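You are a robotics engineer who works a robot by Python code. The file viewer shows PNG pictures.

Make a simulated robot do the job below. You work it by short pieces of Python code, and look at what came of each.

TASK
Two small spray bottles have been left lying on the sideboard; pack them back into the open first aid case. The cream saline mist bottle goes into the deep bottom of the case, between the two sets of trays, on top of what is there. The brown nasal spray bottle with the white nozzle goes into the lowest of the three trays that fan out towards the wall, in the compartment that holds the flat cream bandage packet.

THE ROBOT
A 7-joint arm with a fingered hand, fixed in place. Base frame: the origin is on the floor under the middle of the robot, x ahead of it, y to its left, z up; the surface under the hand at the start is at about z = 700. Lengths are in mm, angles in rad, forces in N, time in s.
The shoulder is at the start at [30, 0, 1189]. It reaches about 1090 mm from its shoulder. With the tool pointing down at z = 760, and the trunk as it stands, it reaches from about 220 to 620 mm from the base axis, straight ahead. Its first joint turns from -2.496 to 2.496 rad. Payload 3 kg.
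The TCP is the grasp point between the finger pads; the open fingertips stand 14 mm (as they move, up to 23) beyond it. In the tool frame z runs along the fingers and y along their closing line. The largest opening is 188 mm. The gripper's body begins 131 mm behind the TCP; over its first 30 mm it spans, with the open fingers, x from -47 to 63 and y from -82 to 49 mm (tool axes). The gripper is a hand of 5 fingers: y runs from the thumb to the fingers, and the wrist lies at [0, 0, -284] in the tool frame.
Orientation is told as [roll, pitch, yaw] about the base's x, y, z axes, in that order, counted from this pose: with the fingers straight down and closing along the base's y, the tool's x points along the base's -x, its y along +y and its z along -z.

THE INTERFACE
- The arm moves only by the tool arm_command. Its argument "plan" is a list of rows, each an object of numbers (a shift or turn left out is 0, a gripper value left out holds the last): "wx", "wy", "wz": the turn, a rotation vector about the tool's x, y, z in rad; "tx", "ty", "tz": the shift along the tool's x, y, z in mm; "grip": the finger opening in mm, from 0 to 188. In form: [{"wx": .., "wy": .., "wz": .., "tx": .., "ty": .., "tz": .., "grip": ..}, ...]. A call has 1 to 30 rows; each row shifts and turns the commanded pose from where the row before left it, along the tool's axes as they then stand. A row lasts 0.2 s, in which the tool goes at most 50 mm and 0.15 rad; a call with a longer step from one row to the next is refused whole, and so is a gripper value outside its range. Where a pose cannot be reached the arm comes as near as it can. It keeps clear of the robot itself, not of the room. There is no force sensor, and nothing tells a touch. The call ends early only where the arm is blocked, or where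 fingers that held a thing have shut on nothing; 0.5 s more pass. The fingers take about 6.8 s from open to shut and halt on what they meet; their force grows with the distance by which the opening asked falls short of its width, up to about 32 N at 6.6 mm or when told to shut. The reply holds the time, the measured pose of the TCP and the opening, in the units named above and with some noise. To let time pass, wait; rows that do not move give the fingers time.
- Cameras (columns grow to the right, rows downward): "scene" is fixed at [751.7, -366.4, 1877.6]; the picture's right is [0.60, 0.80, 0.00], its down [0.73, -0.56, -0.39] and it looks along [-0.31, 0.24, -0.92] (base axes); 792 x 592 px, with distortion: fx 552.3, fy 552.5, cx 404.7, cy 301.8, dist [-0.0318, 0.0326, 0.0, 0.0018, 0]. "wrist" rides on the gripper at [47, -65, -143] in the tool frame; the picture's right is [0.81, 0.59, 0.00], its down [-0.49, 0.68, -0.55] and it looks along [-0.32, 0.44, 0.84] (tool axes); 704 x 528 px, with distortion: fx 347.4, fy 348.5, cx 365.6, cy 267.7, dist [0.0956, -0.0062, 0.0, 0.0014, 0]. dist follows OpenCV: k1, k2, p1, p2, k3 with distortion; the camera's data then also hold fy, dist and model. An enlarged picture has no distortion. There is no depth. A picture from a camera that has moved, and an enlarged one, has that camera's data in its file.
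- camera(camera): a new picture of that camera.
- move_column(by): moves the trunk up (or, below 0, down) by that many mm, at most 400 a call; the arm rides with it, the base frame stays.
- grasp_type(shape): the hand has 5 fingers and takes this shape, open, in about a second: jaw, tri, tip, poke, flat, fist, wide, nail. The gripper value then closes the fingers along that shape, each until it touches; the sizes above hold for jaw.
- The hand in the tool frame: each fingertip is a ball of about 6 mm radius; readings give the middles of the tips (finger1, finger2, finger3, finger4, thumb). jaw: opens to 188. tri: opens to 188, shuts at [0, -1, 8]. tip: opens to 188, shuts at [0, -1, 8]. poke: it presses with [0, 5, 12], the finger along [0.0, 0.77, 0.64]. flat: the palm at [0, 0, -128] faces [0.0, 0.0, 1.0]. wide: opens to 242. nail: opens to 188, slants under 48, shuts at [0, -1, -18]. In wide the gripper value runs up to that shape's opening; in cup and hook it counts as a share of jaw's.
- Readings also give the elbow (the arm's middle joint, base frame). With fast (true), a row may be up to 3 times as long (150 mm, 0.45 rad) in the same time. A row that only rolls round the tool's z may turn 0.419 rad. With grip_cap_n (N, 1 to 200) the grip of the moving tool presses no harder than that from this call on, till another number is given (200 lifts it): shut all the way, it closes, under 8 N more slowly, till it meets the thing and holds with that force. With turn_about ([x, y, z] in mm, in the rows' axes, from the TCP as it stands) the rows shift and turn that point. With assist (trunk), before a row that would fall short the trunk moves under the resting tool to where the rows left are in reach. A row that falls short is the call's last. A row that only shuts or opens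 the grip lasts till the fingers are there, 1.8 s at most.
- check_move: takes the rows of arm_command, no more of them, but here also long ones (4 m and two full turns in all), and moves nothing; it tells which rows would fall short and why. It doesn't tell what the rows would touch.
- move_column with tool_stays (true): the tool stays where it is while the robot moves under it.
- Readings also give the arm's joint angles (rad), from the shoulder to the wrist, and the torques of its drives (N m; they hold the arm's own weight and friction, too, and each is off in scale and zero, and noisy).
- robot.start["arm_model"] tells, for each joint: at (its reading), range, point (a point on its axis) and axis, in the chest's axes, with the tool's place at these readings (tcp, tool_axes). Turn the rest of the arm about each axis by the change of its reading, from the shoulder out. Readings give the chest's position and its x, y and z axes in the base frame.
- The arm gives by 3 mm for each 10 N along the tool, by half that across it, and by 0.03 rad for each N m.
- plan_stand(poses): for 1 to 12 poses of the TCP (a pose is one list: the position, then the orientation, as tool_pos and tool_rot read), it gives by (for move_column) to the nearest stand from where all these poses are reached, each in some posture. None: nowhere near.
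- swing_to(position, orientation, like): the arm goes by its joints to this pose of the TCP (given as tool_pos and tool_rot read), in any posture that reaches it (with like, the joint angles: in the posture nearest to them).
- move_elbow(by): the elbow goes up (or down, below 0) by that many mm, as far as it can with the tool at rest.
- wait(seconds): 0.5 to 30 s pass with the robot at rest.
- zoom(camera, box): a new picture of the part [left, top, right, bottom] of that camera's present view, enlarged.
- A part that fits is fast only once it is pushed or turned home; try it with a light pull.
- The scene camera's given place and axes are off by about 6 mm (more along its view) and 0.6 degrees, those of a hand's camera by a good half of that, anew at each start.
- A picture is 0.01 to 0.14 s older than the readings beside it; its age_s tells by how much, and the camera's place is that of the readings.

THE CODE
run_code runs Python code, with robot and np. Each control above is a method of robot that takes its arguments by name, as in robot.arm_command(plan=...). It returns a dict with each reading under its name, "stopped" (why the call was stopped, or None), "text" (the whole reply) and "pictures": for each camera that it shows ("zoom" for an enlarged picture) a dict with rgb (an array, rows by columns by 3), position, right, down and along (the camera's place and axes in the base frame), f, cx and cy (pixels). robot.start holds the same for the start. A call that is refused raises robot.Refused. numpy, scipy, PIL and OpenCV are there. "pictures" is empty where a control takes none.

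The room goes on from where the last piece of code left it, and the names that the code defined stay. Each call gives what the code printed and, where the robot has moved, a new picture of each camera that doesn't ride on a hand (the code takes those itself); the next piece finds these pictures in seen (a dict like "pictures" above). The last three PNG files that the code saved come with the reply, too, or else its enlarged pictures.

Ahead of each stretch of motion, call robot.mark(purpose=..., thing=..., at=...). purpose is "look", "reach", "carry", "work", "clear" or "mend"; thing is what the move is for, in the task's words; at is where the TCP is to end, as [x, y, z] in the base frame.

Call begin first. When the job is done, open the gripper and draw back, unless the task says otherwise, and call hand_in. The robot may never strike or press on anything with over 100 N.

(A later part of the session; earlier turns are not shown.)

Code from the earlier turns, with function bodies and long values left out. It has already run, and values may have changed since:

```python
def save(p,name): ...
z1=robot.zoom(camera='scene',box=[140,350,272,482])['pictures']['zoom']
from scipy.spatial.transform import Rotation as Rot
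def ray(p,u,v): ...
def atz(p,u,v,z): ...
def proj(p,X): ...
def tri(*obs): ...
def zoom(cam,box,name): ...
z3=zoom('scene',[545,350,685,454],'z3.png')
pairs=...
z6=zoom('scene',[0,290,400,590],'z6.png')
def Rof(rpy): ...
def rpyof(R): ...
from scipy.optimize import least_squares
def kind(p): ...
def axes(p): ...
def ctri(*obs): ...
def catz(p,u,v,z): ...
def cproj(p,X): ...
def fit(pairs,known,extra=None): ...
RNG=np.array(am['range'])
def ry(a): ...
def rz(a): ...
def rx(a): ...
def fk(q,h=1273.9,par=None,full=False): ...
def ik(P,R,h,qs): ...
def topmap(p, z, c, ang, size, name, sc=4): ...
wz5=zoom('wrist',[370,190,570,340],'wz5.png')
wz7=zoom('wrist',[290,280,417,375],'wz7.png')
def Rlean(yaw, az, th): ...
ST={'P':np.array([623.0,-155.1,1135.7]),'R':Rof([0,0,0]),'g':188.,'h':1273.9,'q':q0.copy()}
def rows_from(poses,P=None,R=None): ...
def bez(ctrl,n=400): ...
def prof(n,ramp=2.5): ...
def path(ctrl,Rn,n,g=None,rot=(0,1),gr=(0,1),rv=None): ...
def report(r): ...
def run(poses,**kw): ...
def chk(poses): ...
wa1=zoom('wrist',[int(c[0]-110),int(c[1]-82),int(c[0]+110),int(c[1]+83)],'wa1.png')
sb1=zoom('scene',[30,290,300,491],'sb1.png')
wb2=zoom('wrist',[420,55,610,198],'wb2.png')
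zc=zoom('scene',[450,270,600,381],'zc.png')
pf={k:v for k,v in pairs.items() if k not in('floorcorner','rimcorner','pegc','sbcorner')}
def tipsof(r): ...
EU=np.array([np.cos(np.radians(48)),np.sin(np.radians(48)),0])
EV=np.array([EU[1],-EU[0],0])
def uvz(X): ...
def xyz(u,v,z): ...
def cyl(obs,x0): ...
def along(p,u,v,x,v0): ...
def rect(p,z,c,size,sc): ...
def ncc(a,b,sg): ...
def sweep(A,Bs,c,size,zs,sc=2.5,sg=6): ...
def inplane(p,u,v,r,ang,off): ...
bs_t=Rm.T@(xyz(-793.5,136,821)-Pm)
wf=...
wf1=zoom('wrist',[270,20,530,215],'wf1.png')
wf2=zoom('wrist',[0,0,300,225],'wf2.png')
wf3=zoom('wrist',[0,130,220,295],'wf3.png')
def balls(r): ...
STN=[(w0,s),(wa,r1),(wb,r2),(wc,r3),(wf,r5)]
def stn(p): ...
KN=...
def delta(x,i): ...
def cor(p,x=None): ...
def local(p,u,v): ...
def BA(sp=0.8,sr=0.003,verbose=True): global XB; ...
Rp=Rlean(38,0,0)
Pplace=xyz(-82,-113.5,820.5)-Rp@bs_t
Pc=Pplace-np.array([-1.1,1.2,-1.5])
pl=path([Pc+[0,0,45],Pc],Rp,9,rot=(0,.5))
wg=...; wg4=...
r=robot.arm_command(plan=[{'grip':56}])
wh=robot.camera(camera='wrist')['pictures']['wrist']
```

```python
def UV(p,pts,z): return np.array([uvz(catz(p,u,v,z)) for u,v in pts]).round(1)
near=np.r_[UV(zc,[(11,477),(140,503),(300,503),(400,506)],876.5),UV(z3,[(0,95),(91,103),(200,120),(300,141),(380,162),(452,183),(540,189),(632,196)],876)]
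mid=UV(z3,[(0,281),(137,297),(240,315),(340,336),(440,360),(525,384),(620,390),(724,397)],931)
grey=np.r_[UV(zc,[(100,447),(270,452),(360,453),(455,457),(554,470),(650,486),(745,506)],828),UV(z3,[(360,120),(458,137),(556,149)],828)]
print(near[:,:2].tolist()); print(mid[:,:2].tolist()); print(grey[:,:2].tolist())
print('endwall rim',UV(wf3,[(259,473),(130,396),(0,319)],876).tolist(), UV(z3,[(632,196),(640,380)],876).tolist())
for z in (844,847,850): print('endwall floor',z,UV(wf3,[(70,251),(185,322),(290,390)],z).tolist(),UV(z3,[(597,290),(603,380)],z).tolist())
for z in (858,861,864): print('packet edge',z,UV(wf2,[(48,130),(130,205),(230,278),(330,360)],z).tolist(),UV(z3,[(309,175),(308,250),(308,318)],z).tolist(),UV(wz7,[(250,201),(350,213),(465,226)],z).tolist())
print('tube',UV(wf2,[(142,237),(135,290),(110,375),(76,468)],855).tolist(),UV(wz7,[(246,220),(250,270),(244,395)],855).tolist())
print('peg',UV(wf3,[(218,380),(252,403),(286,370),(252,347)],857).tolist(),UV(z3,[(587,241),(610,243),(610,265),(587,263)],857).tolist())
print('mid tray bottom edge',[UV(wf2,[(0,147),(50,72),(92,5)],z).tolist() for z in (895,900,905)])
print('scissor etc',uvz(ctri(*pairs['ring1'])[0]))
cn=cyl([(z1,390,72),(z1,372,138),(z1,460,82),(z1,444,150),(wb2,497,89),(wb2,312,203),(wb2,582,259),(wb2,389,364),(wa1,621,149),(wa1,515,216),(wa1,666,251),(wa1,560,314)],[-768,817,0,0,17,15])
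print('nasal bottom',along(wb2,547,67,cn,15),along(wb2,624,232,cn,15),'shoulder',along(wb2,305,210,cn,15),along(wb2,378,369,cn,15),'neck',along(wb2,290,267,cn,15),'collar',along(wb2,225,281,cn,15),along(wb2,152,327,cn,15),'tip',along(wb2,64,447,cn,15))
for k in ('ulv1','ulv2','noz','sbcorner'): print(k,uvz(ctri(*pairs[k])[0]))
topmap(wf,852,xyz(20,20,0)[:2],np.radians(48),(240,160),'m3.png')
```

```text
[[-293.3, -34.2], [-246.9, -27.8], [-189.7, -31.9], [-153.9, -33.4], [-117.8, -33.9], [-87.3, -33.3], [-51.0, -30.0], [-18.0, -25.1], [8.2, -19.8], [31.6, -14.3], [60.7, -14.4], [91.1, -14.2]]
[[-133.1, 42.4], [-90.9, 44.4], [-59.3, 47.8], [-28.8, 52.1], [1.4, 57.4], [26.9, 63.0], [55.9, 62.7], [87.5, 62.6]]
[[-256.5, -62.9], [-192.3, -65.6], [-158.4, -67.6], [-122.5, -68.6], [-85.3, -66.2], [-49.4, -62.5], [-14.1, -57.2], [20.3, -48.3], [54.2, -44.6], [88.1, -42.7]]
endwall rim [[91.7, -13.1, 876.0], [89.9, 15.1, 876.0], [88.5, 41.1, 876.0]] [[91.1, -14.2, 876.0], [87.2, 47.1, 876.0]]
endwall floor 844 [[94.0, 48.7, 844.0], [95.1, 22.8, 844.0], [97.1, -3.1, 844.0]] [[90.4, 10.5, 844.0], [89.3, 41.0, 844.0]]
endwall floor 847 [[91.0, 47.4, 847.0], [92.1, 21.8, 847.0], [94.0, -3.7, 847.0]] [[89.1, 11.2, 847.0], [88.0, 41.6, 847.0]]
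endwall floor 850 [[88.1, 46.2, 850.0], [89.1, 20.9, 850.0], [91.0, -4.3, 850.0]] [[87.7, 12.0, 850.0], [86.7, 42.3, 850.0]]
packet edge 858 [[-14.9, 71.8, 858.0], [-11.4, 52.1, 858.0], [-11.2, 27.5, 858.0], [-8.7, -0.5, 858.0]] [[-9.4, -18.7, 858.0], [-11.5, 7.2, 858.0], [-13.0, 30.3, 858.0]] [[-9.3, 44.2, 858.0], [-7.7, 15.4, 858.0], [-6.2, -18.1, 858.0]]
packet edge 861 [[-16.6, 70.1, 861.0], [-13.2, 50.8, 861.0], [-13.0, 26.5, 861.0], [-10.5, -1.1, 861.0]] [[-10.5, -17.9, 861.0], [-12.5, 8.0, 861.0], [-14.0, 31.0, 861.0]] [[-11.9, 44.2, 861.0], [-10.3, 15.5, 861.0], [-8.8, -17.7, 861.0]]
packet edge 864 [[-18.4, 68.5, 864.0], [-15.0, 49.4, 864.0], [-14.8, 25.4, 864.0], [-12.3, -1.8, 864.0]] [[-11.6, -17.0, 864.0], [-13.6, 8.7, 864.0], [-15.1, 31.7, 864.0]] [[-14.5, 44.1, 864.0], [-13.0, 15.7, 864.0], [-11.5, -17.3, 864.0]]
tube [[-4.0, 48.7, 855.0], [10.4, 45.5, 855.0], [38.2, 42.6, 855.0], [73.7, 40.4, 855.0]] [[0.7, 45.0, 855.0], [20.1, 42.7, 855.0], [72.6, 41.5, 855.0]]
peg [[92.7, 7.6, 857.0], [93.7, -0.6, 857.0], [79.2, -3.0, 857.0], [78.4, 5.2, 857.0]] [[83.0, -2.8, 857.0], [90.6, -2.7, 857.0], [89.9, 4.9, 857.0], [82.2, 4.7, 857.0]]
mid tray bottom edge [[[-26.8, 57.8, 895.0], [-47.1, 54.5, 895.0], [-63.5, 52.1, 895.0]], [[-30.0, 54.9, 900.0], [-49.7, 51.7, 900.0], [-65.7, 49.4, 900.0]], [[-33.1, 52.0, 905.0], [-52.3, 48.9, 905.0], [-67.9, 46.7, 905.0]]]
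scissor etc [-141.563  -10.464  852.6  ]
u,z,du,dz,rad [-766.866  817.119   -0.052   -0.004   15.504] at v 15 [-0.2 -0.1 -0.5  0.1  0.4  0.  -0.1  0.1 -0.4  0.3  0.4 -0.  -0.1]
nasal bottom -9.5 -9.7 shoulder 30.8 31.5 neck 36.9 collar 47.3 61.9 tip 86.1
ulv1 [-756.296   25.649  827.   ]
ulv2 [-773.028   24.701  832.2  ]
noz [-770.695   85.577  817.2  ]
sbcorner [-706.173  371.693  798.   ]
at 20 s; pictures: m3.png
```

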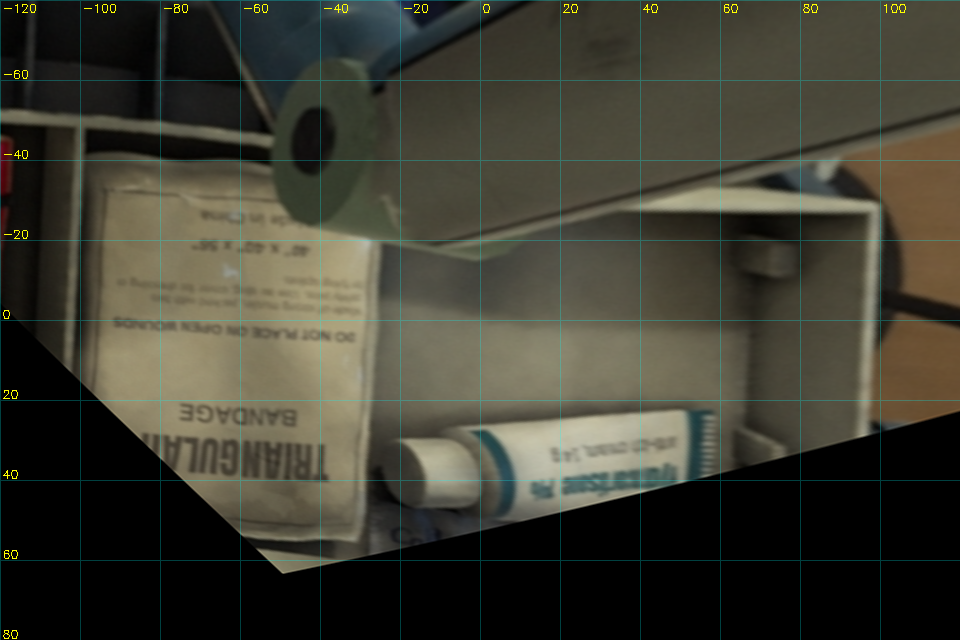

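```python
from scipy.spatial import cKDTree
from scipy.optimize import minimize
import time
def wall(poly,z0,z1,st=1.5):
    poly=np.array(poly,float)[:,:2]; out=[]
    for a,b in zip(poly[:-1],poly[1:]):
        n=max(2,int(np.linalg.norm(b-a)/st))
        for t in np.linspace(0,1,n):
            for z in np.linspace(z0,z1,max(2,int((z1-z0)/st)+1)): out.append([*(a+t*(b-a)),z])
    return np.array(out)
def sheet(u0,u1,vf0,vf1,zf,st=2):
    return np.array([[u,v,zf(u,v)] for u in np.arange(u0,u1,st) for v in np.arange(vf0(u),vf1(u),st)])
nv=lambda u: np.interp(u,near[:,0],near[:,1]); gv=lambda u: np.interp(u,grey[:,0],grey[:,1])
midf=np.r_[[[-297,42.5,931],[-250,49,931],[-190,44,931]],mid]; mv=lambda u: np.interp(u,midf[:,0],midf[:,1])
ENV={'near':np.r_[wall(near+[0,1,0],849,876),wall(near-[0,1,0],847,876)],'end':wall([(90,-14),(86.5,70)],849,876),'div':np.r_[wall([(-87,-33),(-91,70)],849,876),wall([(-116,-33),(-120,70)],849,876)],
'mid':np.r_[wall(midf-[0,.5,0],903,931),wall([(87.5,62.6),(84,140)],903,931),sheet(-297,87,mv,lambda u:140,lambda u,v:928,4),sheet(-297,87,mv,lambda u:100,lambda u,v:903,3)],
'top':wall(midf+[-4,77,0],957,986,3),
'floor':sheet(-290,90,nv,lambda u:90,lambda u,v:849.5 if u>-87 else (866 if u>-116 else 855)),
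'packet':np.array([[u-0.06*(v-10),v,862+11*min(1,((-12.4-u)/10))**.5] for u in np.arange(-12.5,-86,-1.5) for v in np.arange(-20,72,2)]),
'tube':np.array([[u,53-(9+3*u/75)*np.cos(a),849.5+(8-6*max(u-10,0)/65)*(1+np.sin(a))] for u in np.arange(-5,76,2) for a in np.linspace(0,np.pi,14)]),
'peg':sheet(80,90,lambda u:-3,lambda u:6,lambda u,v:859,1.5),
'grey':np.r_[sheet(-290,95,gv,nv,lambda u,v:829),sheet(78,125,lambda u:-150,lambda u:-20,lambda u,v:832,3)],
'link':np.r_[wall([(96,-25),(96,5)],835,866),wall([(93,45),(93,80)],850,920)],
'mist':np.array([[u+0,-115.5+(u+82)*.2+20.5*np.cos(a),820-(u+82)*.16+20.5*np.sin(a)] for u in np.arange(-120,-22,2) for a in np.linspace(0,np.pi,30)]),
'deep':sheet(-260,78,lambda u:-190,gv,lambda u,v:814,3)}
names=sum([[k]*len(v) for k,v in ENV.items()],[]); PTS=np.vstack(list(ENV.values())); TREE=cKDTree(PTS)
def chain(ang,pts,rad=(7,8,9,9)):
    a=np.radians(ang); P=np.array([[r*np.cos(a),r*np.sin(a),z] for r,z in pts]); out=[]
    for i in range(len(P)-1):
        out.append([*P[i],rad[i]])
        for t in np.linspace(0,1,9)[1:-1]: out.append([*(P[i]+t*(P[i+1]-P[i])),7])
    return np.array(out)
TH=[(27,4.5),(40,-26),(66,-66),(38,-140)]; FI=[(27,4.5),(49.5,-21),(66,-66),(38,-140)]
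ID=[[(108,2),(100,-31),(80,-73),(38,-140)],[(122,-4.5),(106,-35),(82,-76),(38,-140)],[(143,-20),(120,-45),(87,-79),(38,-140)]]
HAND=np.vstack([chain(-90,TH),chain(54,FI),chain(126,FI)]+[chain(a,i) for a in (-18,198) for i in ID]); HN=['thumb']*24+['f2']*24+['f3']*24+['f1']*72+['f4']*72
PROF=[(0,13.5),(2,15.5),(12,15.5),(22,15.5),(32,15.5),(40,15.5),(45,11),(57,11.5),(71,11.5),(72,7),(84,5.5),(95.7,3.7)]
M_=np.stack([EU,EV,[0,0,1.]])
def bottle_t(sg,thp,sgr,dl=5.4):
    a=np.array([sg*np.cos(thp),0,np.sin(thp)]); c=np.array([0,-2.1,4.5+dl]); b0=c-a*sgr; e1=np.array([0,1.,0]); e2=np.cross(a,e1)
    an=np.linspace(0,2*np.pi,16,endpoint=False)
    return np.vstack([b0+a*t+r*(np.outer(np.cos(an),e1)+np.outer(np.sin(an),e2)) for t,r in PROF]),b0,a
def clear(P,R):
    d,i=TREE.query(uvz(P+HAND[:,:3]@R.T)); return d-HAND[:,3],i
def show(P,R):
    d,i=clear(P,R); o={}
    for n,dd,ii in zip(HN,d,i):
        k=(n,names[ii]); o[k]=min(o.get(k,99),round(float(dd),1))
    print({k:v for k,v in o.items() if v<12})
def solve(sg,yaw,nozdir,mar=2.5,seed=0,dl=5.4):
    qs,_=ik(xyz(12 if nozdir>0 else 62,14,900),Rlean(yaw,15,29 if nozdir>0 else 36),1132,np.array([-.1,.53,0,0,0,.36,np.radians(6-yaw)-1.56]))
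    def f(x,out=False):
        P,R=fk(x[:7],1132.3); thp,sgr=x[7],x[8]*100; B,b0,a=bottle_t(sg,thp,sgr,dl)
        d,_=clear(P,R); Bw=uvz(P+B@R.T); aw=M_@R@a; com=uvz(P+R@(b0+a*30)); ah=aw[:2]/np.linalg.norm(aw[:2])
        db=TREE.query(Bw)[0]
        bot=com[:2]-30*ah; tip=com[:2]+65.7*ah; sh=com[:2]+10*ah; sd=abs(ah[1])*14
        if nozdir>0: fitc=[bot[0]-sd+12.5-1,88.3-tip[0]-2.5]
        else: fitc=[tip[0]+12.5,88-bot[0]-sd-2]
        fitc+=[bot[1]-15.5-nv(bot[0])-2,sh[1]-15.5-nv(sh[0])-2,42-15.5-bot[1],42-15.5-sh[1],38-tip[1],tip[1]-9]
        r=np.r_[3*np.minimum(d-mar,0),3*np.minimum(Bw[:,2]-850,0),2*np.minimum(db-1.2,0),3*np.minimum(fitc,0),.12*(com[2]-865),1.5*aw[2]]
        if out: return P,R,com,aw,Bw[:,2].min(),fitc
        return r
    lo=np.r_[RNG[:,0]+.05,np.radians(-8),.17]; hi=np.r_[RNG[:,1]-.05,np.radians(8),.25]; lo[3]=.0
    x0=np.clip(np.r_[qs,0,.21],lo+1e-3,hi-1e-3)
    so=least_squares(f,x0,bounds=(lo,hi),diff_step=None,x_scale=.02,max_nfev=120)
    P,R,com,aw,zmin,fitc=f(so.x,True)
    xa=R[:,0]; zt_=M_@R[:,2]
    print('sg',sg,'yaw0',yaw,'noz',nozdir,'cost %.2f'%so.cost,'com',com.round(1),'tilt %.0f dir %.0f'%(np.degrees(np.arcsin(aw[2])),48-np.degrees(np.arctan2(aw[1],aw[0]))),'zmin %.1f'%zmin,'tool z',zt_,'thp %.0f s %.0f'%(np.degrees(so.x[7]),so.x[8]*100),'q',so.x[:7]); show(P,R)
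    return so.x,P,R
t0=time.time(); SOL={}
for sg,yaw,nd in ((1,-138,1),(-1,42,1),(-1,-138,-1),(1,42,-1)):
    SOL[(sg,yaw,nd)]=solve(sg,yaw,nd); print(time.time()-t0)
```

```text
sg 1 yaw0 -138 noz 1 cost 1483.97 com [ 20.9  12.7 913.3] tilt 25 dir 46 zmin 887.6 tool z [ 0.398  0.263 -0.879] thp -0 s 21 q [-0.078  0.48   0.008  0.058  0.108  0.327  0.853]
{('f3', 'mid'): -0.1, ('f4', 'packet'): -1.8, ('f4', 'near'): -5.1, ('f4', 'div'): 1.2, ('f4', 'floor'): -5.6}
5.8786301612854
sg -1 yaw0 42 noz 1 cost 8.73 com [ 18.8   7.7 899.6] tilt 17 dir 47 zmin 876.8 tool z [ 0.272  0.373 -0.887] thp 1 s 24 q [-0.153  0.492 -0.014  0.048 -0.151  0.339 -2.104]
{('f2', 'near'): 7.0, ('f1', 'div'): 2.5, ('f1', 'mid'): 2.5}
17.29106593132019
sg -1 yaw0 -138 noz -1 cost 21.42 com [ 54.   20.6 893. ] tilt -35 dir 217 zmin 851.9 tool z [ 0.285  0.549 -0.786] thp 8 s 25 q [-0.252  0.543 -0.012  0.    -0.395  0.318  1.542]
{('thumb', 'near'): 11.6, ('f4', 'near'): 1.6, ('f4', 'grey'): 2.1}
23.73153018951416
sg 1 yaw0 42 noz -1 cost 1994.87 com [ 58.2  20.5 891.2] tilt -32 dir 227 zmin 853.6 tool z [ 0.493  0.322 -0.808] thp 0 s 21 q [-0.082  0.521 -0.018  0.031  0.113  0.278 -2.233]
{('thumb', 'mid'): 9.9, ('f2', 'near'): 5.1, ('f1', 'floor'): -0.2, ('f1', 'packet'): -5.8, ('f1', 'mid'): 9.8}
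25.825834035873413
at 20 s; pictures: none, as the robot has not moved
```

```python
t0=time.time()
for sg,yaw,nd in ((1,-148,1),(1,-156,1),(-1,30,1),(-1,15,1),(-1,-150,-1)):
    SOL[(sg,yaw,nd)]=solve(sg,yaw,nd); print(time.time()-t0)
```

```text
sg 1 yaw0 -148 noz 1 cost 3.62 com [ 21.6   9.2 887. ] tilt 19 dir 35 zmin 863.3 tool z [ 0.401  0.242 -0.884] thp 7 s 21 q [-0.074  0.496  0.008  0.055  0.133  0.321  0.977]
{('thumb', 'near'): 2.5, ('f2', 'mid'): 6.4, ('f3', 'packet'): 11.1, ('f3', 'mid'): 5.3, ('f4', 'near'): 3.1, ('f4', 'grey'): 4.1}
1.970282793045044
sg 1 yaw0 -156 noz 1 cost 3.52 com [ 21.5  10.5 886.4] tilt 25 dir 27 zmin 860.5 tool z [ 0.393  0.252 -0.884] thp 2 s 21 q [-0.081  0.496  0.007  0.056  0.113  0.318  1.149]
{('thumb', 'near'): 2.5, ('f2', 'mid'): 2.8, ('f3', 'packet'): 7.4, ('f3', 'mid'): 11.2, ('f4', 'grey'): 3.2}
4.266935348510742
sg -1 yaw0 30 noz 1 cost 33.85 com [ 23.1  13.4 933.3] tilt 27 dir 26 zmin 906.6 tool z [ 0.485  0.176 -0.857] thp 4 s 21 q [-0.026  0.471  0.014  0.062  0.286  0.337 -2.131]
{('f1', 'packet'): 2.4, ('f1', 'div'): 2.6}
7.813798427581787
sg -1 yaw0 15 noz 1 cost 6.32 com [ 19.2   7.7 894.6] tilt 9 dir 45 zmin 874.9 tool z [ 0.244  0.411 -0.879] thp 7 s 24 q [-0.173  0.496 -0.02   0.048 -0.223  0.337 -2.058]
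{('f2', 'near'): 2.5, ('f3', 'near'): 10.3, ('f1', 'div'): 2.5, ('f1', 'mid'): 2.5}
19.469759702682495
sg -1 yaw0 -150 noz -1 cost 21.42 com [ 54.   20.6 893. ] tilt -35 dir 217 zmin 851.9 tool z [ 0.285  0.549 -0.786] thp 8 s 25 q [-0.252  0.543 -0.012  0.    -0.395  0.318  1.542]
{('thumb', 'near'): 11.6, ('f4', 'near'): 1.6, ('f4', 'grey'): 2.1}
25.339620113372803
at 20 s; pictures: none, as the robot has not moved
```

```python
print('sideboard edge',UV(z6,[(520,88),(400,74),(300,62),(200,50)],801.5).tolist(),UV(sb1,[(682,130),(500,108),(300,83)],801.5).tolist())
AXN=(EV-0.052*EU)/np.linalg.norm(EV-0.052*EU); B0N=xyz(-766.9+0.052*24.6,-9.6,817.1)
def pickpose(thp,roll,sgr,dl):
    _,b0,a=bottle_t(1,np.radians(thp),sgr,dl)
    Ft=np.stack([a,[0,1.,0],np.cross(a,[0,1.,0])],1)
    yw=np.cross([0,0,-1.],AXN); yw=Rot.from_rotvec(AXN*np.radians(roll)).apply(yw)
    Fw=np.stack([AXN,yw,np.cross(AXN,yw)],1); R=Fw@Ft.T; return B0N-R@b0,R
def bl(ang,r,z): return [r*np.cos(np.radians(ang)),r*np.sin(np.radians(ang)),z]
for thp,roll in ((8,0),(11,10),(13,12),(14,16),(15,20),(20,10),(25,10)):
    P,R=pickpose(thp,roll,21,5.4)
    T=np.array([bl(-90,23,4.5),bl(54,23,4.5),bl(126,23,4.5),bl(126,34,5.5),bl(198,108,2),bl(198,122,-4.5),bl(198,143,-20)])
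    W=uvz(P+T@R.T); print(thp,roll,'z',(W[:,2]-7-801.6).round(1),'idle v',W[4:,1].round(0), 'rpy',rpyof(R))
```

```text
sideboard edge [[-682.3, -82.2, 801.5], [-812.5, -88.7, 801.5], [-922.0, -94.4, 801.5], [-1032.3, -100.3, 801.5]] [[-682.1, -83.5, 801.5], [-815.1, -90.7, 801.5], [-962.8, -99.2, 801.5]]
8 0 z [13.8 15.7 12.  10.1  2.   6.6 19.2] idle v [ -90. -104. -125.] rpy [0.    0.14  2.357]
11 10 z [17.3 12.7  7.6  3.9  2.3  6.8 19.2] idle v [ -89. -103. -126.] rpy [-0.178  0.189  2.323]
13 12 z [18.  12.3  6.4  2.1 -0.1  4.1 15.8] idle v [ -89. -103. -126.] rpy [-0.215  0.222  2.309]
14 16 z [19.3 11.   4.7 -0.2  0.6  4.8 16.4] idle v [ -88. -103. -125.] rpy [-0.287  0.235  2.288]
15 20 z [20.5  9.6  3.  -2.5  1.4  5.5 17. ] idle v [ -88. -102. -125.] rpy [-0.36   0.246  2.265]
20 10 z [ 17.1  14.5   5.3   0.7 -13.4 -11.1  -2.3] idle v [ -86. -100. -124.] rpy [-0.185  0.344  2.293]
25 10 z [ 16.9  15.4   4.1  -1.  -21.8 -20.8 -14.1] idle v [ -83.  -98. -122.] rpy [-0.192  0.429  2.276]
at 20 s; pictures: none, as the robot has not moved
```

```python
THP,SGR,DL=14,21,4.5
Pn,Rn=pickpose(THP,9,SGR,DL)
def split(R):
    z=R[:,2]; ax=np.cross([0,0,-1.],z); n=np.linalg.norm(ax); w=ax/n*np.arcsin(n) if n>1e-9 else np.zeros(3)
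    return rpyof(Rot.from_rotvec(-w).as_matrix()@R)[2],w
def join(y,w): return Rot.from_rotvec(w).as_matrix()@Rof([0,0,y])
def path2(ctrl,y0,w0_,y1,w1,n,g=None,ramp=2.0,rot=(0,1),lean=(0,1),P0=None,g0=None):
    B=bez([ST['P'] if P0 is None else P0]+list(ctrl)); L=np.r_[0,np.cumsum(np.linalg.norm(np.diff(B,axis=0),axis=1))]; L/=L[-1]; out=[]
    g0=ST['g'] if g0 is None else g0
    for f in prof(n,ramp):
        a=np.clip((f-rot[0])/(rot[1]-rot[0]),0,1); b=np.clip((f-lean[0])/(lean[1]-lean[0]),0,1)
        out.append((np.array([np.interp(f,L,B[:,k]) for k in range(3)]),join(y0+(y1-y0)*a,w0_+(w1-w0_)*b),None if g is None else g0+(g-g0)*f))
    return out
yn,wn=split(Rn); yn-=2*np.pi; y0=np.radians(38); Z3=np.zeros(3); print(Pn,yn,wn)
P1=ST['P']+[0,0,150]-EU*35
plA=path2([ST['P']+[0,0,100],ST['P']+[0,0,135],P1],y0,Z3,y0-0.42,Z3,9,rot=(.58,1))
Phov=Pn+[0,0,70]
plB=path2([xyz(-300,-113,1020),xyz(-740,-20,1020),Phov],y0-0.42,Z3,yn+0.1,wn,30,g=56,ramp=1.6,lean=(.4,1),P0=P1)
for nm,pl_ in (('A',plA),('B',plB)):
    print(nm,[round(float(clear(P,R)[0].min())) for P,R,_ in pl_][:16])
rowsB=rows_from(plB,plA[-1][0],plA[-1][1]); print(max(np.linalg.norm([r_['wx'],r_['wy'],r_['wz']]) for r_ in rowsB),max(np.linalg.norm([r_['tx'],r_['ty'],r_['tz']]) for r_ in rowsB))
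q=ST['q'].copy(); es=[]
for P,R,_ in plA+plB+[(Pn,Rn,0)]:
    q,e=ik(P,R,1132.3,q); es.append(e)
print(max(es),q)
chk(plA)
```

```text
[ 291.449 -493.281  825.397] -3.94591025347283 [-0.065 -0.282 -0.   ]
A [-2, 13, 32, 44, 58, 69, 85, 83, 81]
B [77, 71, 69, 69, 71, 72, 72, 84, 109, 125, 129, 139, 155, 162, 172, 184]
0.14259675799300445 24.20947354314157
0.0003815616355939589 [1.068 0.344 0.166 0.351 0.177 0.188 0.866]
rows 9 max step 21.972370801720636 0.1351351351351352
every row is in reach
fingertips at the last pose, as now bent (base frame): [[511.0, -1.0, 1000.0], [608.0, 98.0, 974.0], [647.0, 107.0, 974.0], [779.0, 65.0, 999.0], [643.0, 43.0, 974.0]]
at 20 s; pictures: scene
```

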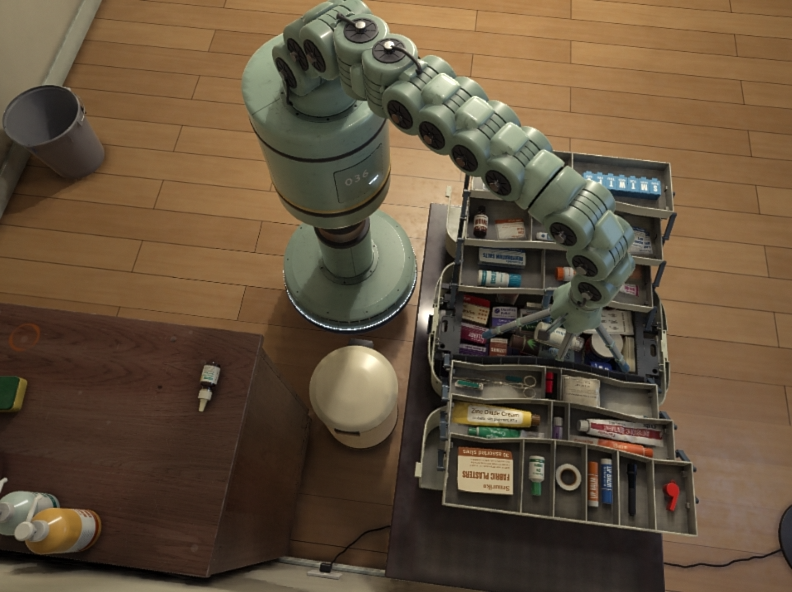

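```python
robot.mark(purpose='clear',thing='cream saline mist bottle',at=P1.round(1).tolist())
r=run(plA); r8=r
wi=robot.camera(camera='wrist')['pictures']['wrist']; save(wi,'wi.png')
t=robot.check_move(plan=rows_from(plB))['text']; print(t)
if r['stopped'] is None and 'every row is in reach' in t:
    robot.mark(purpose='reach',thing='brown nasal spray bottle',at=Pn.round(1).tolist())
    r=run(plB); r9=r
    wj=robot.camera(camera='wrist')['pictures']['wrist']; save(wj,'wj.png')
    sj2=zoom('scene',[450,275,680,446],'sj2.png')
```

```text
clock: 22.6
tool_pos: [635.0, 74.9, 983.0]
tool_rot: [-0.005, -0.001, 0.246]
width: 56.7
shape: tri
fingertips: [[138.5, -45.5, -18.3], [19.8, 28.5, 6.5], [-20.3, 26.8, 7.4], [-138.1, -44.6, -18.1], [0.5, -34.3, 6.6]]
joint angles: [-0.106, 0.386, -0.014, 0.099, 0.007, 0.529, -1.684]
joint torques: [-0.43, -15.37, 1.06, -1.37, -0.22, -0.33, 0.01]
elbow: [433.7, 49.9, 1345.4]
joints allow a turn about the tool's z of: [4.887, -1.396]
trunk travel left (down, up): [-158.0, 332.0]
chest position: [-0.2, -0.7, 1132.3]
chest axes: [[1.0, 0.0, 0.0003], [0.0, 1.0, 0.0], [-0.0003, 0.0, 1.0]]
stopped None | meas-cmd [-0.584  0.717  0.06 ] [-0.005 -0.002  0.003]
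every row is in reach
fingertips at the last pose, as now bent (base frame): [[414.0, -545.0, 953.0], [290.0, -527.0, 890.0], [261.0, -501.0, 880.0], [214.0, -369.0, 883.0], [314.0, -467.0, 893.0]]
clock: 29.2
tool_pos: [290.1, -491.2, 895.3]
tool_rot: [-0.136, 0.258, 2.426]
width: 56.7
shape: tri
fingertips: [[138.5, -45.5, -18.3], [19.8, 28.5, 6.5], [-20.3, 26.8, 7.4], [-138.1, -44.6, -18.1], [0.5, -34.3, 6.6]]
joint angles: [1.141, 0.293, 0.098, 0.358, 0.208, 0.23, 0.815]
joint torques: [-0.98, -14.51, 0.44, -1.71, 0.24, -0.22, 0.04]
elbow: [140.4, -349.8, 1349.5]
joints allow a turn about the tool's z of: [2.269, -4.014]
trunk travel left (down, up): [-158.0, 332.0]
chest position: [0.3, -0.8, 1132.3]
chest axes: [[1.0, 0.0, -0.0002], [0.0, 1.0, 0.0], [0.0002, 0.0, 1.0]]
stopped None | meas-cmd [-1.349  2.081 -0.097] [-0.002 -0.001  0.006]
at 29 s; pictures: scene, wi.png, wj.png, sj2.png
```

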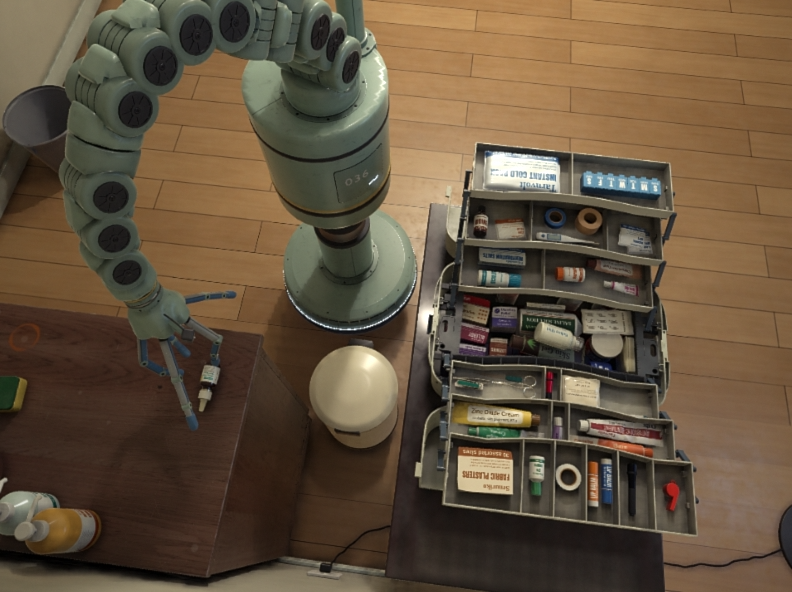

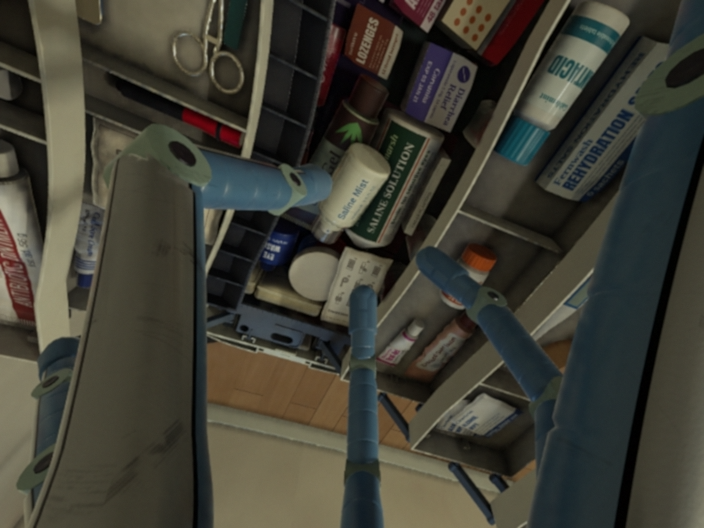

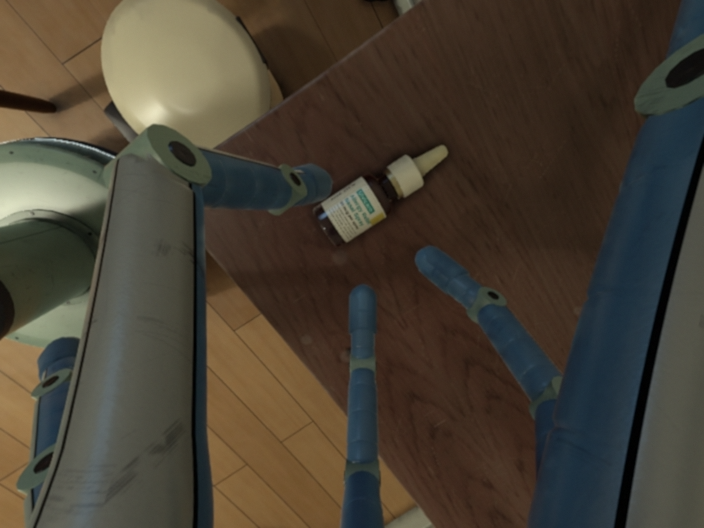

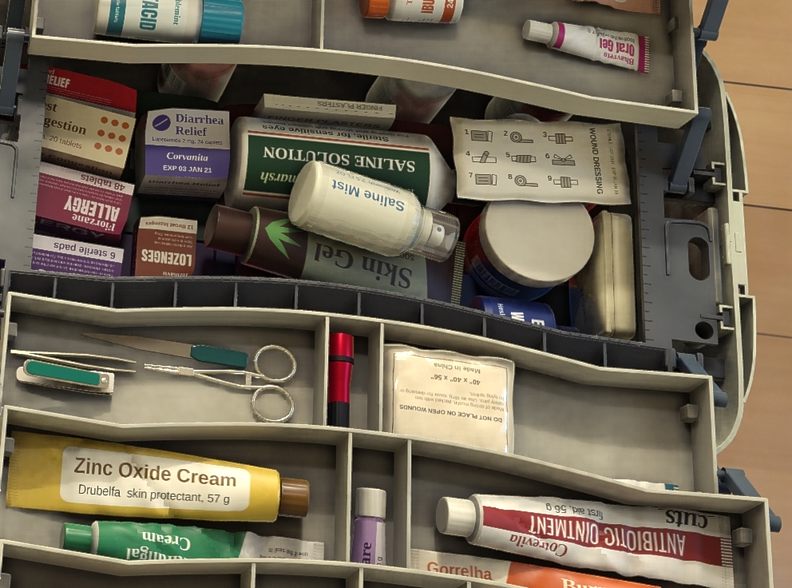

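```python
wj1=zoom('wrist',[295,130,465,258],'wj1.png')
sj1=zoom('scene',[120,275,300,440],'sj1.png')
for k in ('ulv1','ulv2','noz'): print(k,cproj(wj1,ctri(*pairs[k])[0]))
print(cproj(sj1,balls(r9)), wj1['f'])
```

```text
ulv1 [[275.219 224.546]]
ulv2 [[336.608 321.395]]
noz [[622.599  70.207]]
[[339.44  529.119]
 [286.157 343.203]
 [313.3   275.626]
 [476.236  72.664]
 [415.872 307.695]] 1447.9
at 29 s; pictures: wj1.png, sj1.png
```

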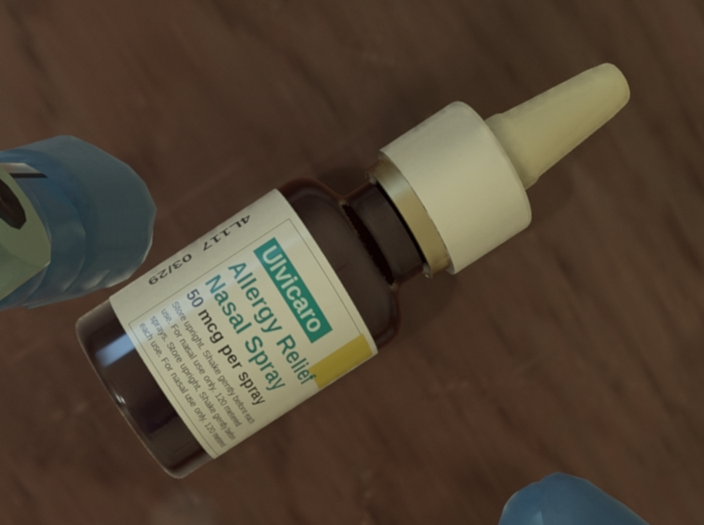

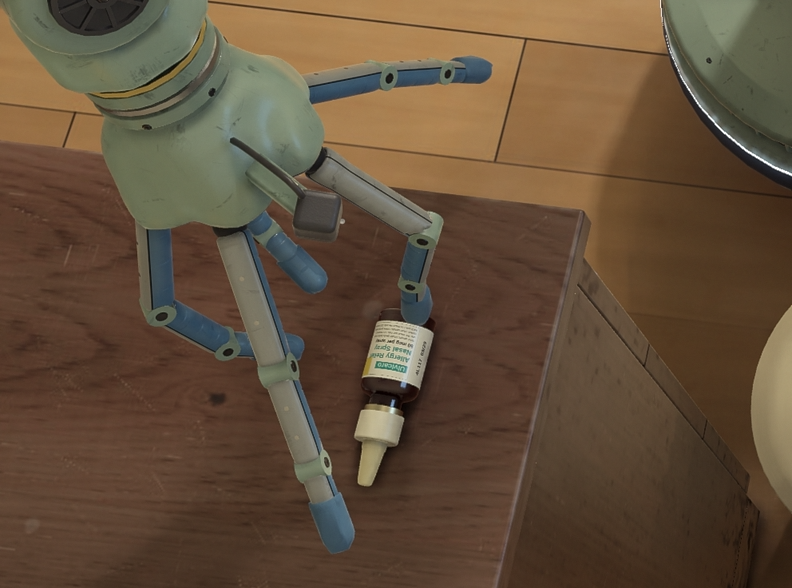

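```python
STN.append((wj,r9))
pf['ulv1']+=((wj1,274,238),); pf['ulv2']+=((wj1,332,331),); pf['noz']+=((wj1,618,78),); pairs.update(pf)
KN+=[(sj1,337,533,5,r9,0),(sj1,290,347,5,r9,1),(sj1,313,278,5,r9,2),(sj1,477,70,5,r9,3),(sj1,416,308,5,r9,4)]
BA()
cn=cyl([(z1,390,72),(z1,372,138),(z1,460,82),(z1,444,150),(wb2,497,89),(wb2,312,203),(wb2,582,259),(wb2,389,364),(wj1,110,298),(wj1,275,189),(wj1,377,353),(wj1,215,458)],[-768,817,0,0,17,15])
vb=np.mean([along(wb2,547,67,cn,15),along(wb2,624,232,cn,15),along(wj1,77,323,cn,15),along(wj1,177,478,cn,15)]); print('bottom',vb)
AXN=(EV+cn[2]*EU)/np.linalg.norm(EV+cn[2]*EU); B0N=xyz(cn[0]+cn[2]*(vb-15),vb,cn[1])
Pn,Rn=pickpose(THP,9,SGR,DL); print(Pn)
Pc=Pn-np.array([-1.1,1.4,-0.8])
pl=path([Pc+[0,0,35],Pc],Rn,7,g=48,rot=(0,.55))
chk(pl)
if 'every row is in reach' in robot.check_move(plan=rows_from(pl))['text'] and np.linalg.norm(Pn-[291.4,-493.3,825.4])<3:
    robot.mark(purpose='reach',thing='brown nasal spray bottle',at=Pn.round(1).tolist())
    r=run(pl); r10=r
    wk1=zoom('wrist',[270,110,510,290],'wk1.png')
    sk1=zoom('scene',[140,310,290,430],'sk1.png')
    print(uvz(balls(r)))
```

```text
[[ -0.804  -0.13   -5.529 -11.153  11.247  11.584]
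 [  0.38   -1.151  -0.414  -2.093   4.109   1.519]
 [  0.037   0.536   0.035  -0.86    0.101  -1.291]
 [  0.479   0.46    0.051   1.862  -1.435  -0.702]
 [ -0.143   0.104  -0.279  -0.939   0.202   1.76 ]
 [ -0.3     0.104  -0.011   0.247   0.632  -0.362]
 [ -0.752  -2.138   0.007   0.337   1.245   0.536]
 [  0.678  -0.041   0.13    0.773  -0.43   -0.51 ]] 43.749497255899776
u,z,du,dz,rad [-767.277  816.826   -0.047    0.001   15.483] at v 15 [-0.3 -0.1 -0.4  0.1  0.2  0.1  0.1  0.2  0.1 -0.1  0.2 -0.   0. ]
bottom -9.7
[ 291.121 -493.532  825.123]
rows 7 max step 14.127131379388544 0.03501735287794141
every row is in reach
fingertips at the last pose, as now bent (base frame): [[410.0, -559.0, 883.0], [287.0, -529.0, 819.0], [262.0, -500.0, 810.0], [226.0, -364.0, 817.0], [317.0, -471.0, 824.0]]
clock: 30.9
tool_pos: [292.3, -495.1, 824.3]
tool_rot: [-0.162, 0.245, 2.326]
width: 48.7
shape: tri
fingertips: [[138.5, -45.5, -18.3], [17.9, 25.1, 7.1], [-18.0, 25.1, 6.5], [-138.1, -44.6, -18.1], [0.1, -30.4, 8.3]]
joint angles: [1.103, 0.347, 0.134, 0.351, 0.243, 0.188, 0.824]
joint torques: [-0.68, -14.99, 0.39, -1.34, 0.2, -0.05, -0.05]
elbow: [149.1, -365.3, 1295.3]
joints allow a turn about the tool's z of: [2.269, -3.84]
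trunk travel left (down, up): [-158.0, 332.0]
chest position: [0.1, -0.8, 1132.3]
chest axes: [[1.0, 0.0, 0.0], [0.0, 1.0, 0.0001], [0.0, -0.0001, 1.0]]
stopped None | meas-cmd [ 0.079 -0.168 -1.623] [-0.003 -0.003  0.003]
[[-740.358  139.662  884.109]
 [-797.744   29.113  820.358]
 [-794.803   -7.564  811.771]
 [-719.386 -124.061  817.613]
 [-738.408   13.783  823.804]]
at 31 s; pictures: scene, wk1.png, sk1.png
```

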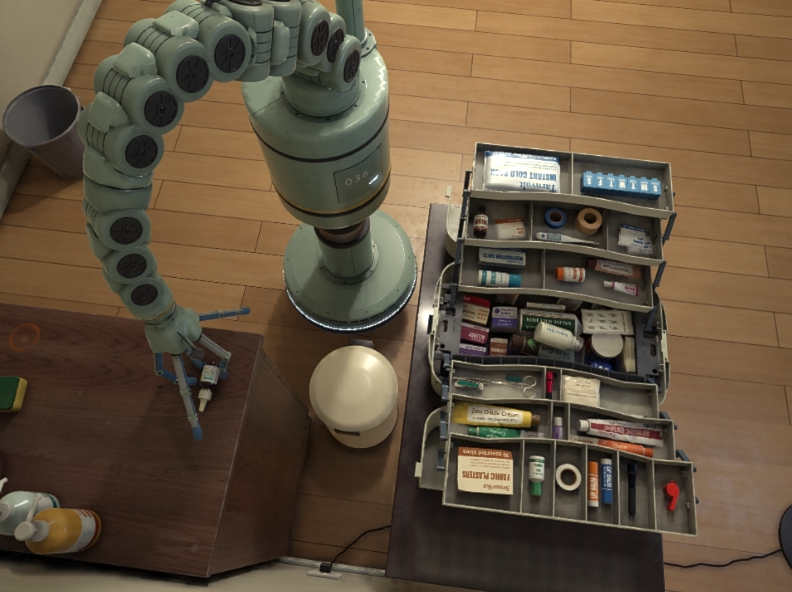

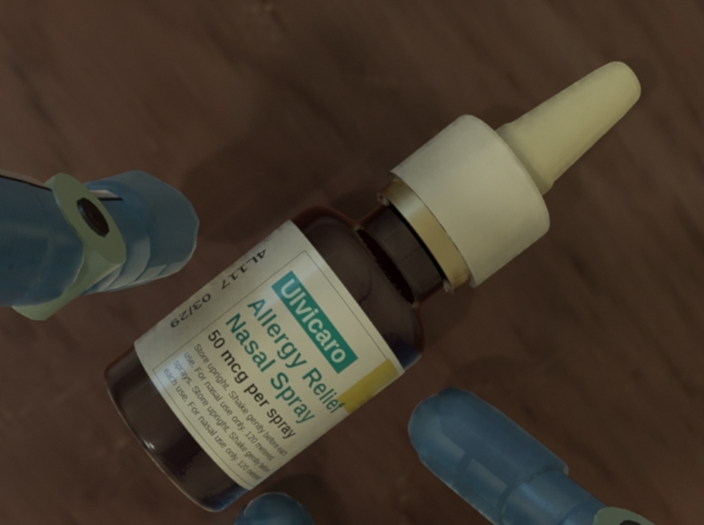

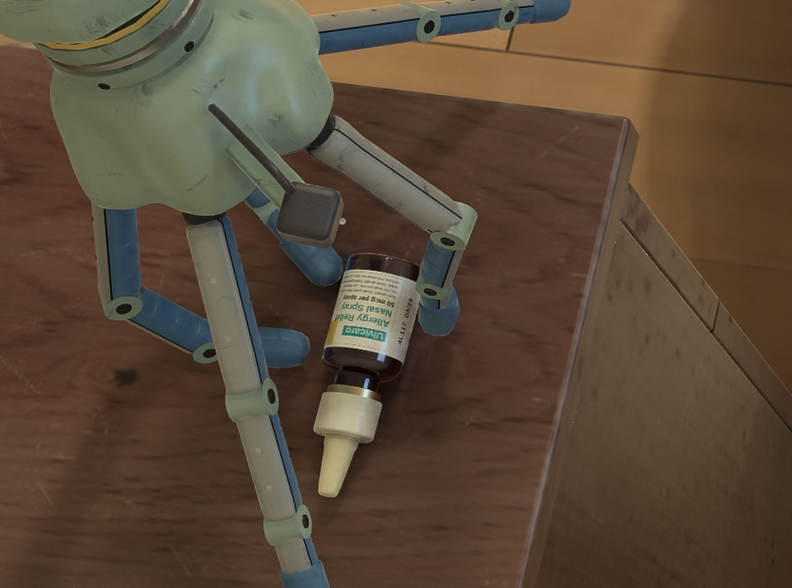

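```python
r=robot.arm_command(plan=[{'grip':20}],grip_cap_n=8); ST['g']=20; report(r); r11=r
wl1=zoom('wrist',[270,110,510,290],'wl1.png')
print(uvz(balls(r)))
if 26<r['width']<36:
    robot.mark(purpose='carry',thing='brown nasal spray bottle',at=xyz(8,8,892).round(1).tolist())
    pl=path([ST['P']+[0,0,45]],ST['R'],5)
    r=run(pl); r12=r
    wm1=zoom('wrist',[270,110,510,290],'wm1.png')
    sm1=zoom('scene',[130,310,280,430],'sm1.png')
```

```text
clock: 32.3
tool_pos: [292.3, -494.9, 824.6]
tool_rot: [-0.162, 0.247, 2.326]
width: 30.3
shape: tri
fingertips: [[122.0, -39.7, -4.5], [13.3, 16.5, 6.1], [-13.1, 17.9, 7.2], [-122.3, -39.9, -6.2], [0.2, -20.1, 7.9]]
joint angles: [1.103, 0.346, 0.134, 0.351, 0.243, 0.188, 0.824]
joint torques: [-0.64, -14.16, 0.33, -0.7, 0.18, -0.08, 0.03]
elbow: [149.1, -365.3, 1295.3]
joints allow a turn about the tool's z of: [2.269, -3.84]
trunk travel left (down, up): [-158.0, 332.0]
chest position: [0.1, -0.7, 1132.3]
chest axes: [[1.0, 0.0, 0.0], [0.0, 1.0, 0.0], [0.0, 0.0, 1.0]]
stopped None | meas-cmd [ 0.079  0.032 -1.323] [-0.004 -0.004  0.003]
[[-742.584  127.13   867.041]
 [-788.981   24.881  821.772]
 [-787.957   -2.549  813.515]
 [-723.32  -106.672  809.643]
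 [-748.25    13.273  822.789]]
clock: 33.7
tool_pos: [291.7, -495.0, 871.7]
tool_rot: [-0.159, 0.241, 2.327]
width: 29.8
shape: tri
fingertips: [[103.7, -32.6, 4.5], [11.9, 17.0, 7.0], [-13.1, 17.9, 7.2], [-103.2, -33.1, 5.3], [0.2, -20.1, 7.9]]
joint angles: [1.136, 0.312, 0.099, 0.353, 0.223, 0.22, 0.892]
joint torques: [-0.85, -15.0, 0.21, -2.39, 0.32, -0.29, 0.04]
elbow: [145.8, -352.6, 1332.8]
joints allow a turn about the tool's z of: [2.269, -4.014]
trunk travel left (down, up): [-158.0, 332.0]
chest position: [0.1, -0.7, 1132.3]
chest axes: [[1.0, 0.0, 0.0], [0.0, 1.0, 0.0], [0.0, 0.0, 1.0]]
stopped None | meas-cmd [-0.521 -0.068  0.777] [-0.002  0.002  0.003]
at 34 s; pictures: scene, wl1.png, wm1.png, sm1.png
```

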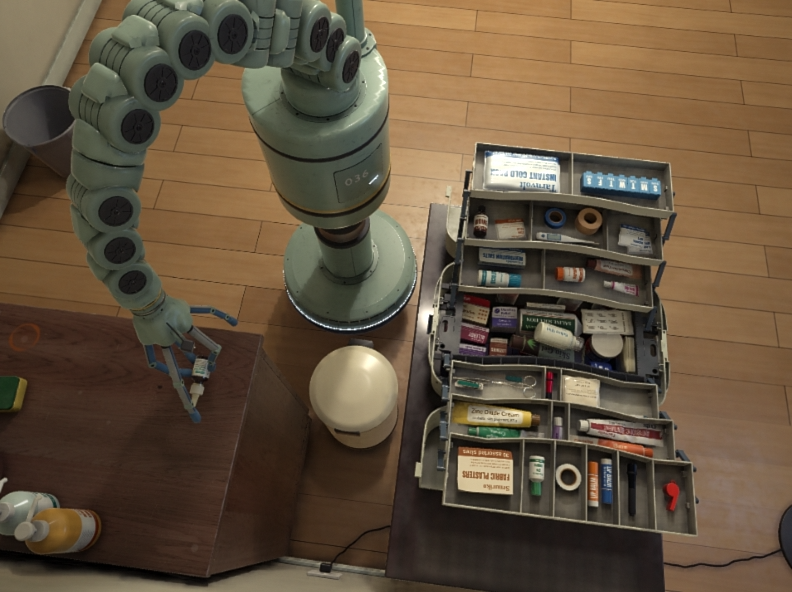

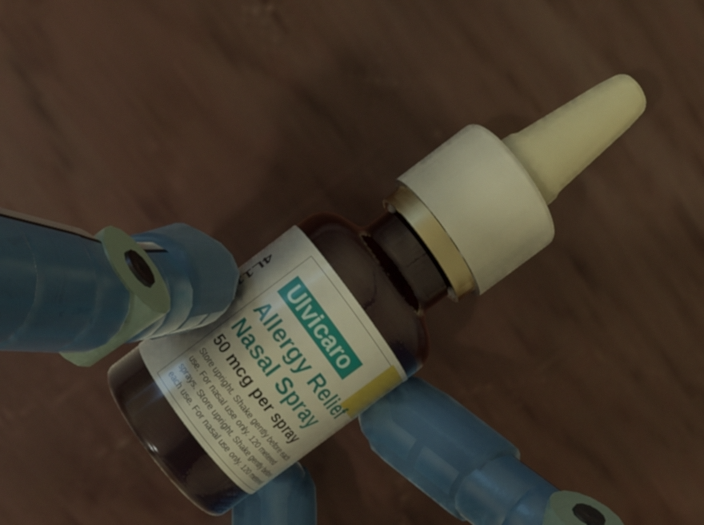

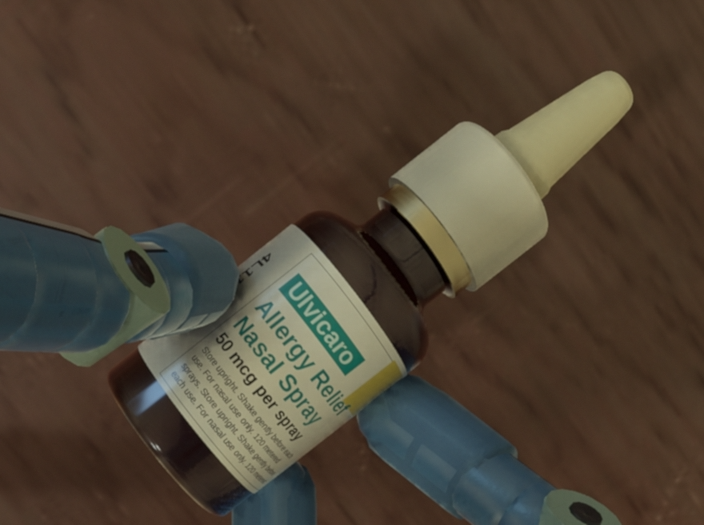

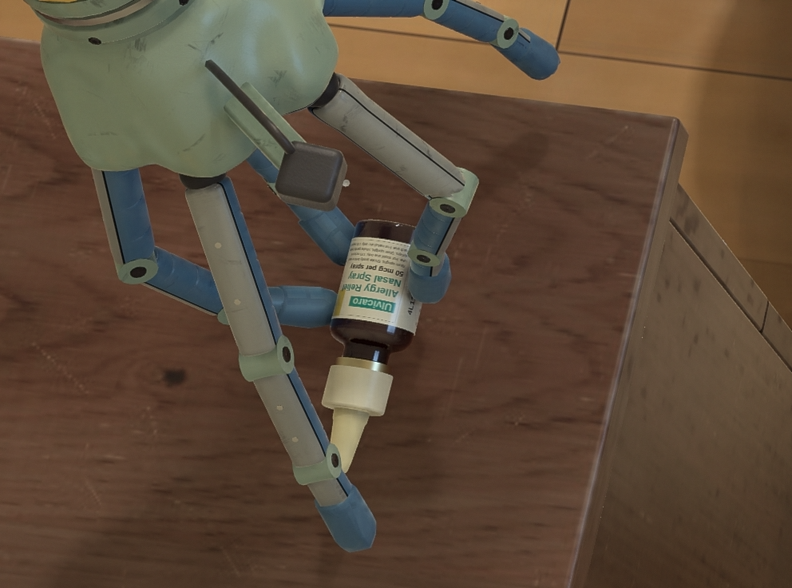

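```python
def inhand(r,sil,pts):
    R=Rof(r['tool_rot']); P=np.array(r['tool_pos'])
    def tr(p,u,v): o,d=ray(cor(p),u,v); return R.T@(o-P),R.T@d
    S=[(tr(p,u,v),rad) for p,u,v,rad in sil]; Q=[(tr(p,u,v),t,on) for p,u,v,t,on in pts]
    def f(x):
        b=x[:3]; a=np.array([1,x[3],x[4]]); a/=np.linalg.norm(a); out=[]
        for (o,d),rad in S: n=np.cross(a,d); n/=np.linalg.norm(n); out.append(abs((o-b)@n)-rad)
        for (o,d),t,on in Q:
            if on: out+=list(np.cross(b+a*t-o,d))
            else: out.append(np.linalg.lstsq(np.stack([a,-d],1),o-b,rcond=None)[0][0]-t)
        return out
    so=least_squares(f,[-20,-2,4,0,.25]); a=np.array([1,*so.x[3:]]); a/=np.linalg.norm(a); print('b0',so.x[:3],'a',a,'pitch',np.degrees(np.arcsin(a[2])),np.round(so.fun,1)); return so.x[:3],a
print('stations on bottle: label',[round(along(wj1,*q,cn,15)-vb,1) for q in ((110,298),(215,458),(275,189),(377,353),(381,151),(452,274),(618,78))])
b0t,at=inhand(r12,[(wm1,139,347,15.5),(wm1,293,224,15.5),(wm1,408,375,15.5),(wm1,254,493,15.5),(wm1,391,179,11),(wm1,470,292,11),(sm1,353,240,15.5),(sm1,335,315,15.5),(sm1,416,331,15.5),(sm1,330,369,11),(sm1,392,378,11)],
 [(wm1,622,85,95.2,True),(wm1,139,347,8.5,False),(wm1,254,493,8.5,False),(wm1,293,224,39.3,False),(wm1,408,375,39.3,False)])
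print('thumb',inplane(wm1,141,268,r12,-90,6.3),inplane(sm1,427,258,r12,-90,6.3),inplane(sm1,447,208,r12,-90,6.3),'f2',inplane(sm1,137,271,r12,54,6.3),inplane(wm1,592,511,r12,54,6.3))
```

```text
stations on bottle: label [np.float64(7.4), np.float64(7.2), np.float64(39.2), np.float64(38.9), np.float64(56.8), np.float64(56.1), np.float64(95.1)]
b0 [-23.302  -1.966   3.259] a [0.961 0.018 0.275] pitch 15.985601288736913 [-0.4 -0.4  0.5  0.3 -0.   0.4 -0.3 -1.   0.5  0.2  0.7 -0.1  0.2 -0.  -0.7 -0.8  0.7  0.6]
thumb [ 36.2 -28. ] [ 38.7 -27.4] [ 62.9 -65.7] f2 [ 61.5 -65.7] [ 46.2 -20.3]
at 34 s; pictures: none, as the robot has not moved
```

```python
def bpts(b0,a):
    e1=np.cross(a,[0,0,1.]); e1/=np.linalg.norm(e1); e2=np.cross(a,e1); an=np.linspace(0,2*np.pi,16,endpoint=False)
    return np.vstack([b0+a*t+r*(np.outer(np.cos(an),e1)+np.outer(np.sin(an),e2)) for t,r in PROF])
OFF=np.zeros(3)
def clear(P,R):
    d,i=TREE.query(uvz(P+HAND[:,:3]@R.T)-OFF); return d-HAND[:,3],i
def solve2(yaw,mar=2.0,jm=.04,qs=None):
    if qs is None: qs,_=ik(xyz(12,12,900),Rlean(yaw,15,28),1132,np.array([-.1,.5,0,0.05,0.1,.32,np.radians(6-yaw)-1.56]))
    B=bpts(b0t,at)
    def f(x,out=False):
        P,R=fk(x,1132.3); d,_=clear(P,R); Bw=uvz(P+B@R.T)-OFF; aw=M_@R@at; com=uvz(P+R@(b0t+at*30))-OFF; ah=aw[:2]/np.linalg.norm(aw[:2])
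        bot=com[:2]-30*ah; tip=com[:2]+65.7*ah; sh=com[:2]+10*ah; sd=abs(ah[1]-.06)*15
        gb=bot[0]-sd+12.5+.06*(bot[1]-10); gt=88.6-.04*(tip[1]-10)-tip[0]-1
        fitc=[bot[1]-15.5-nv(bot[0])-3,sh[1]-15.5-nv(sh[0])-3,40-15.5-bot[1],40-15.5-sh[1],32-tip[1],tip[1]-11]
        r=np.r_[3*np.minimum(d-mar,0),3*np.minimum(fitc,0),.12*(com[2]-865),4*aw[2],.8*(gb-.6*gt),20*min(x[3]-.03,0)]
        if out: return P,R,com,aw,Bw[:,2].min(),(gb,gt,tip)
        return r
    lo=RNG[:,0]+jm; hi=RNG[:,1]-jm
    so=least_squares(f,np.clip(qs,lo+1e-3,hi-1e-3),bounds=(lo,hi),x_scale=.02,max_nfev=400)
    P,R,com,aw,zmin,g=f(so.x,True)
    print('cost %.2f'%so.cost,'com',com.round(1),'tilt %.0f dir %.0f'%(np.degrees(np.arcsin(aw[2])),48-np.degrees(np.arctan2(aw[1],aw[0]))),'zmin %.1f'%zmin,'gaps',np.round(g[:2],1),g[2],'tool z',M_@R[:,2],'q',so.x); show(P,R)
    return so.x,P,R
for yaw in (-146,-150,-154):
    SOL[yaw]=solve2(yaw)
```

```text
cost 3.00 com [ 21.5  10.2 884.4] tilt 11 dir 32 zmin 864.1 gaps [1.4 2.3] [84.556 28.58 ] tool z [ 0.398  0.238 -0.886] q [-0.073  0.507  0.006  0.036  0.129  0.336  1.009]
{('thumb', 'near'): 2.0, ('f2', 'mid'): 5.5, ('f3', 'packet'): 11.5, ('f3', 'mid'): 5.6, ('f4', 'grey'): 3.8, ('f4', 'near'): 5.1}
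cost 2.10 com [ 21.2   1.9 880.9] tilt 10 dir 36 zmin 860.7 gaps [1.2 2. ] [85.34  16.087] tool z [ 0.411  0.187 -0.892] q [-0.055  0.519  0.006  0.017  0.185  0.361  0.919]
{('thumb', 'near'): 2.0, ('f3', 'packet'): 8.7, ('f3', 'mid'): 5.0, ('f4', 'grey'): 2.0, ('f4', 'near'): 7.7}
cost 2.30 com [ 22.7   7.3 881.3] tilt 12 dir 26 zmin 860.2 gaps [1.8 3.1] [83.607 31.963] tool z [ 0.439  0.177 -0.881] q [-0.039  0.522  0.007  0.017  0.227  0.355  1.058]
{('thumb', 'near'): 2.0, ('f2', 'mid'): 2.0, ('f3', 'packet'): 5.3, ('f3', 'mid'): 6.6, ('f4', 'grey'): 2.0}
at 34 s; pictures: none, as the robot has not moved
```

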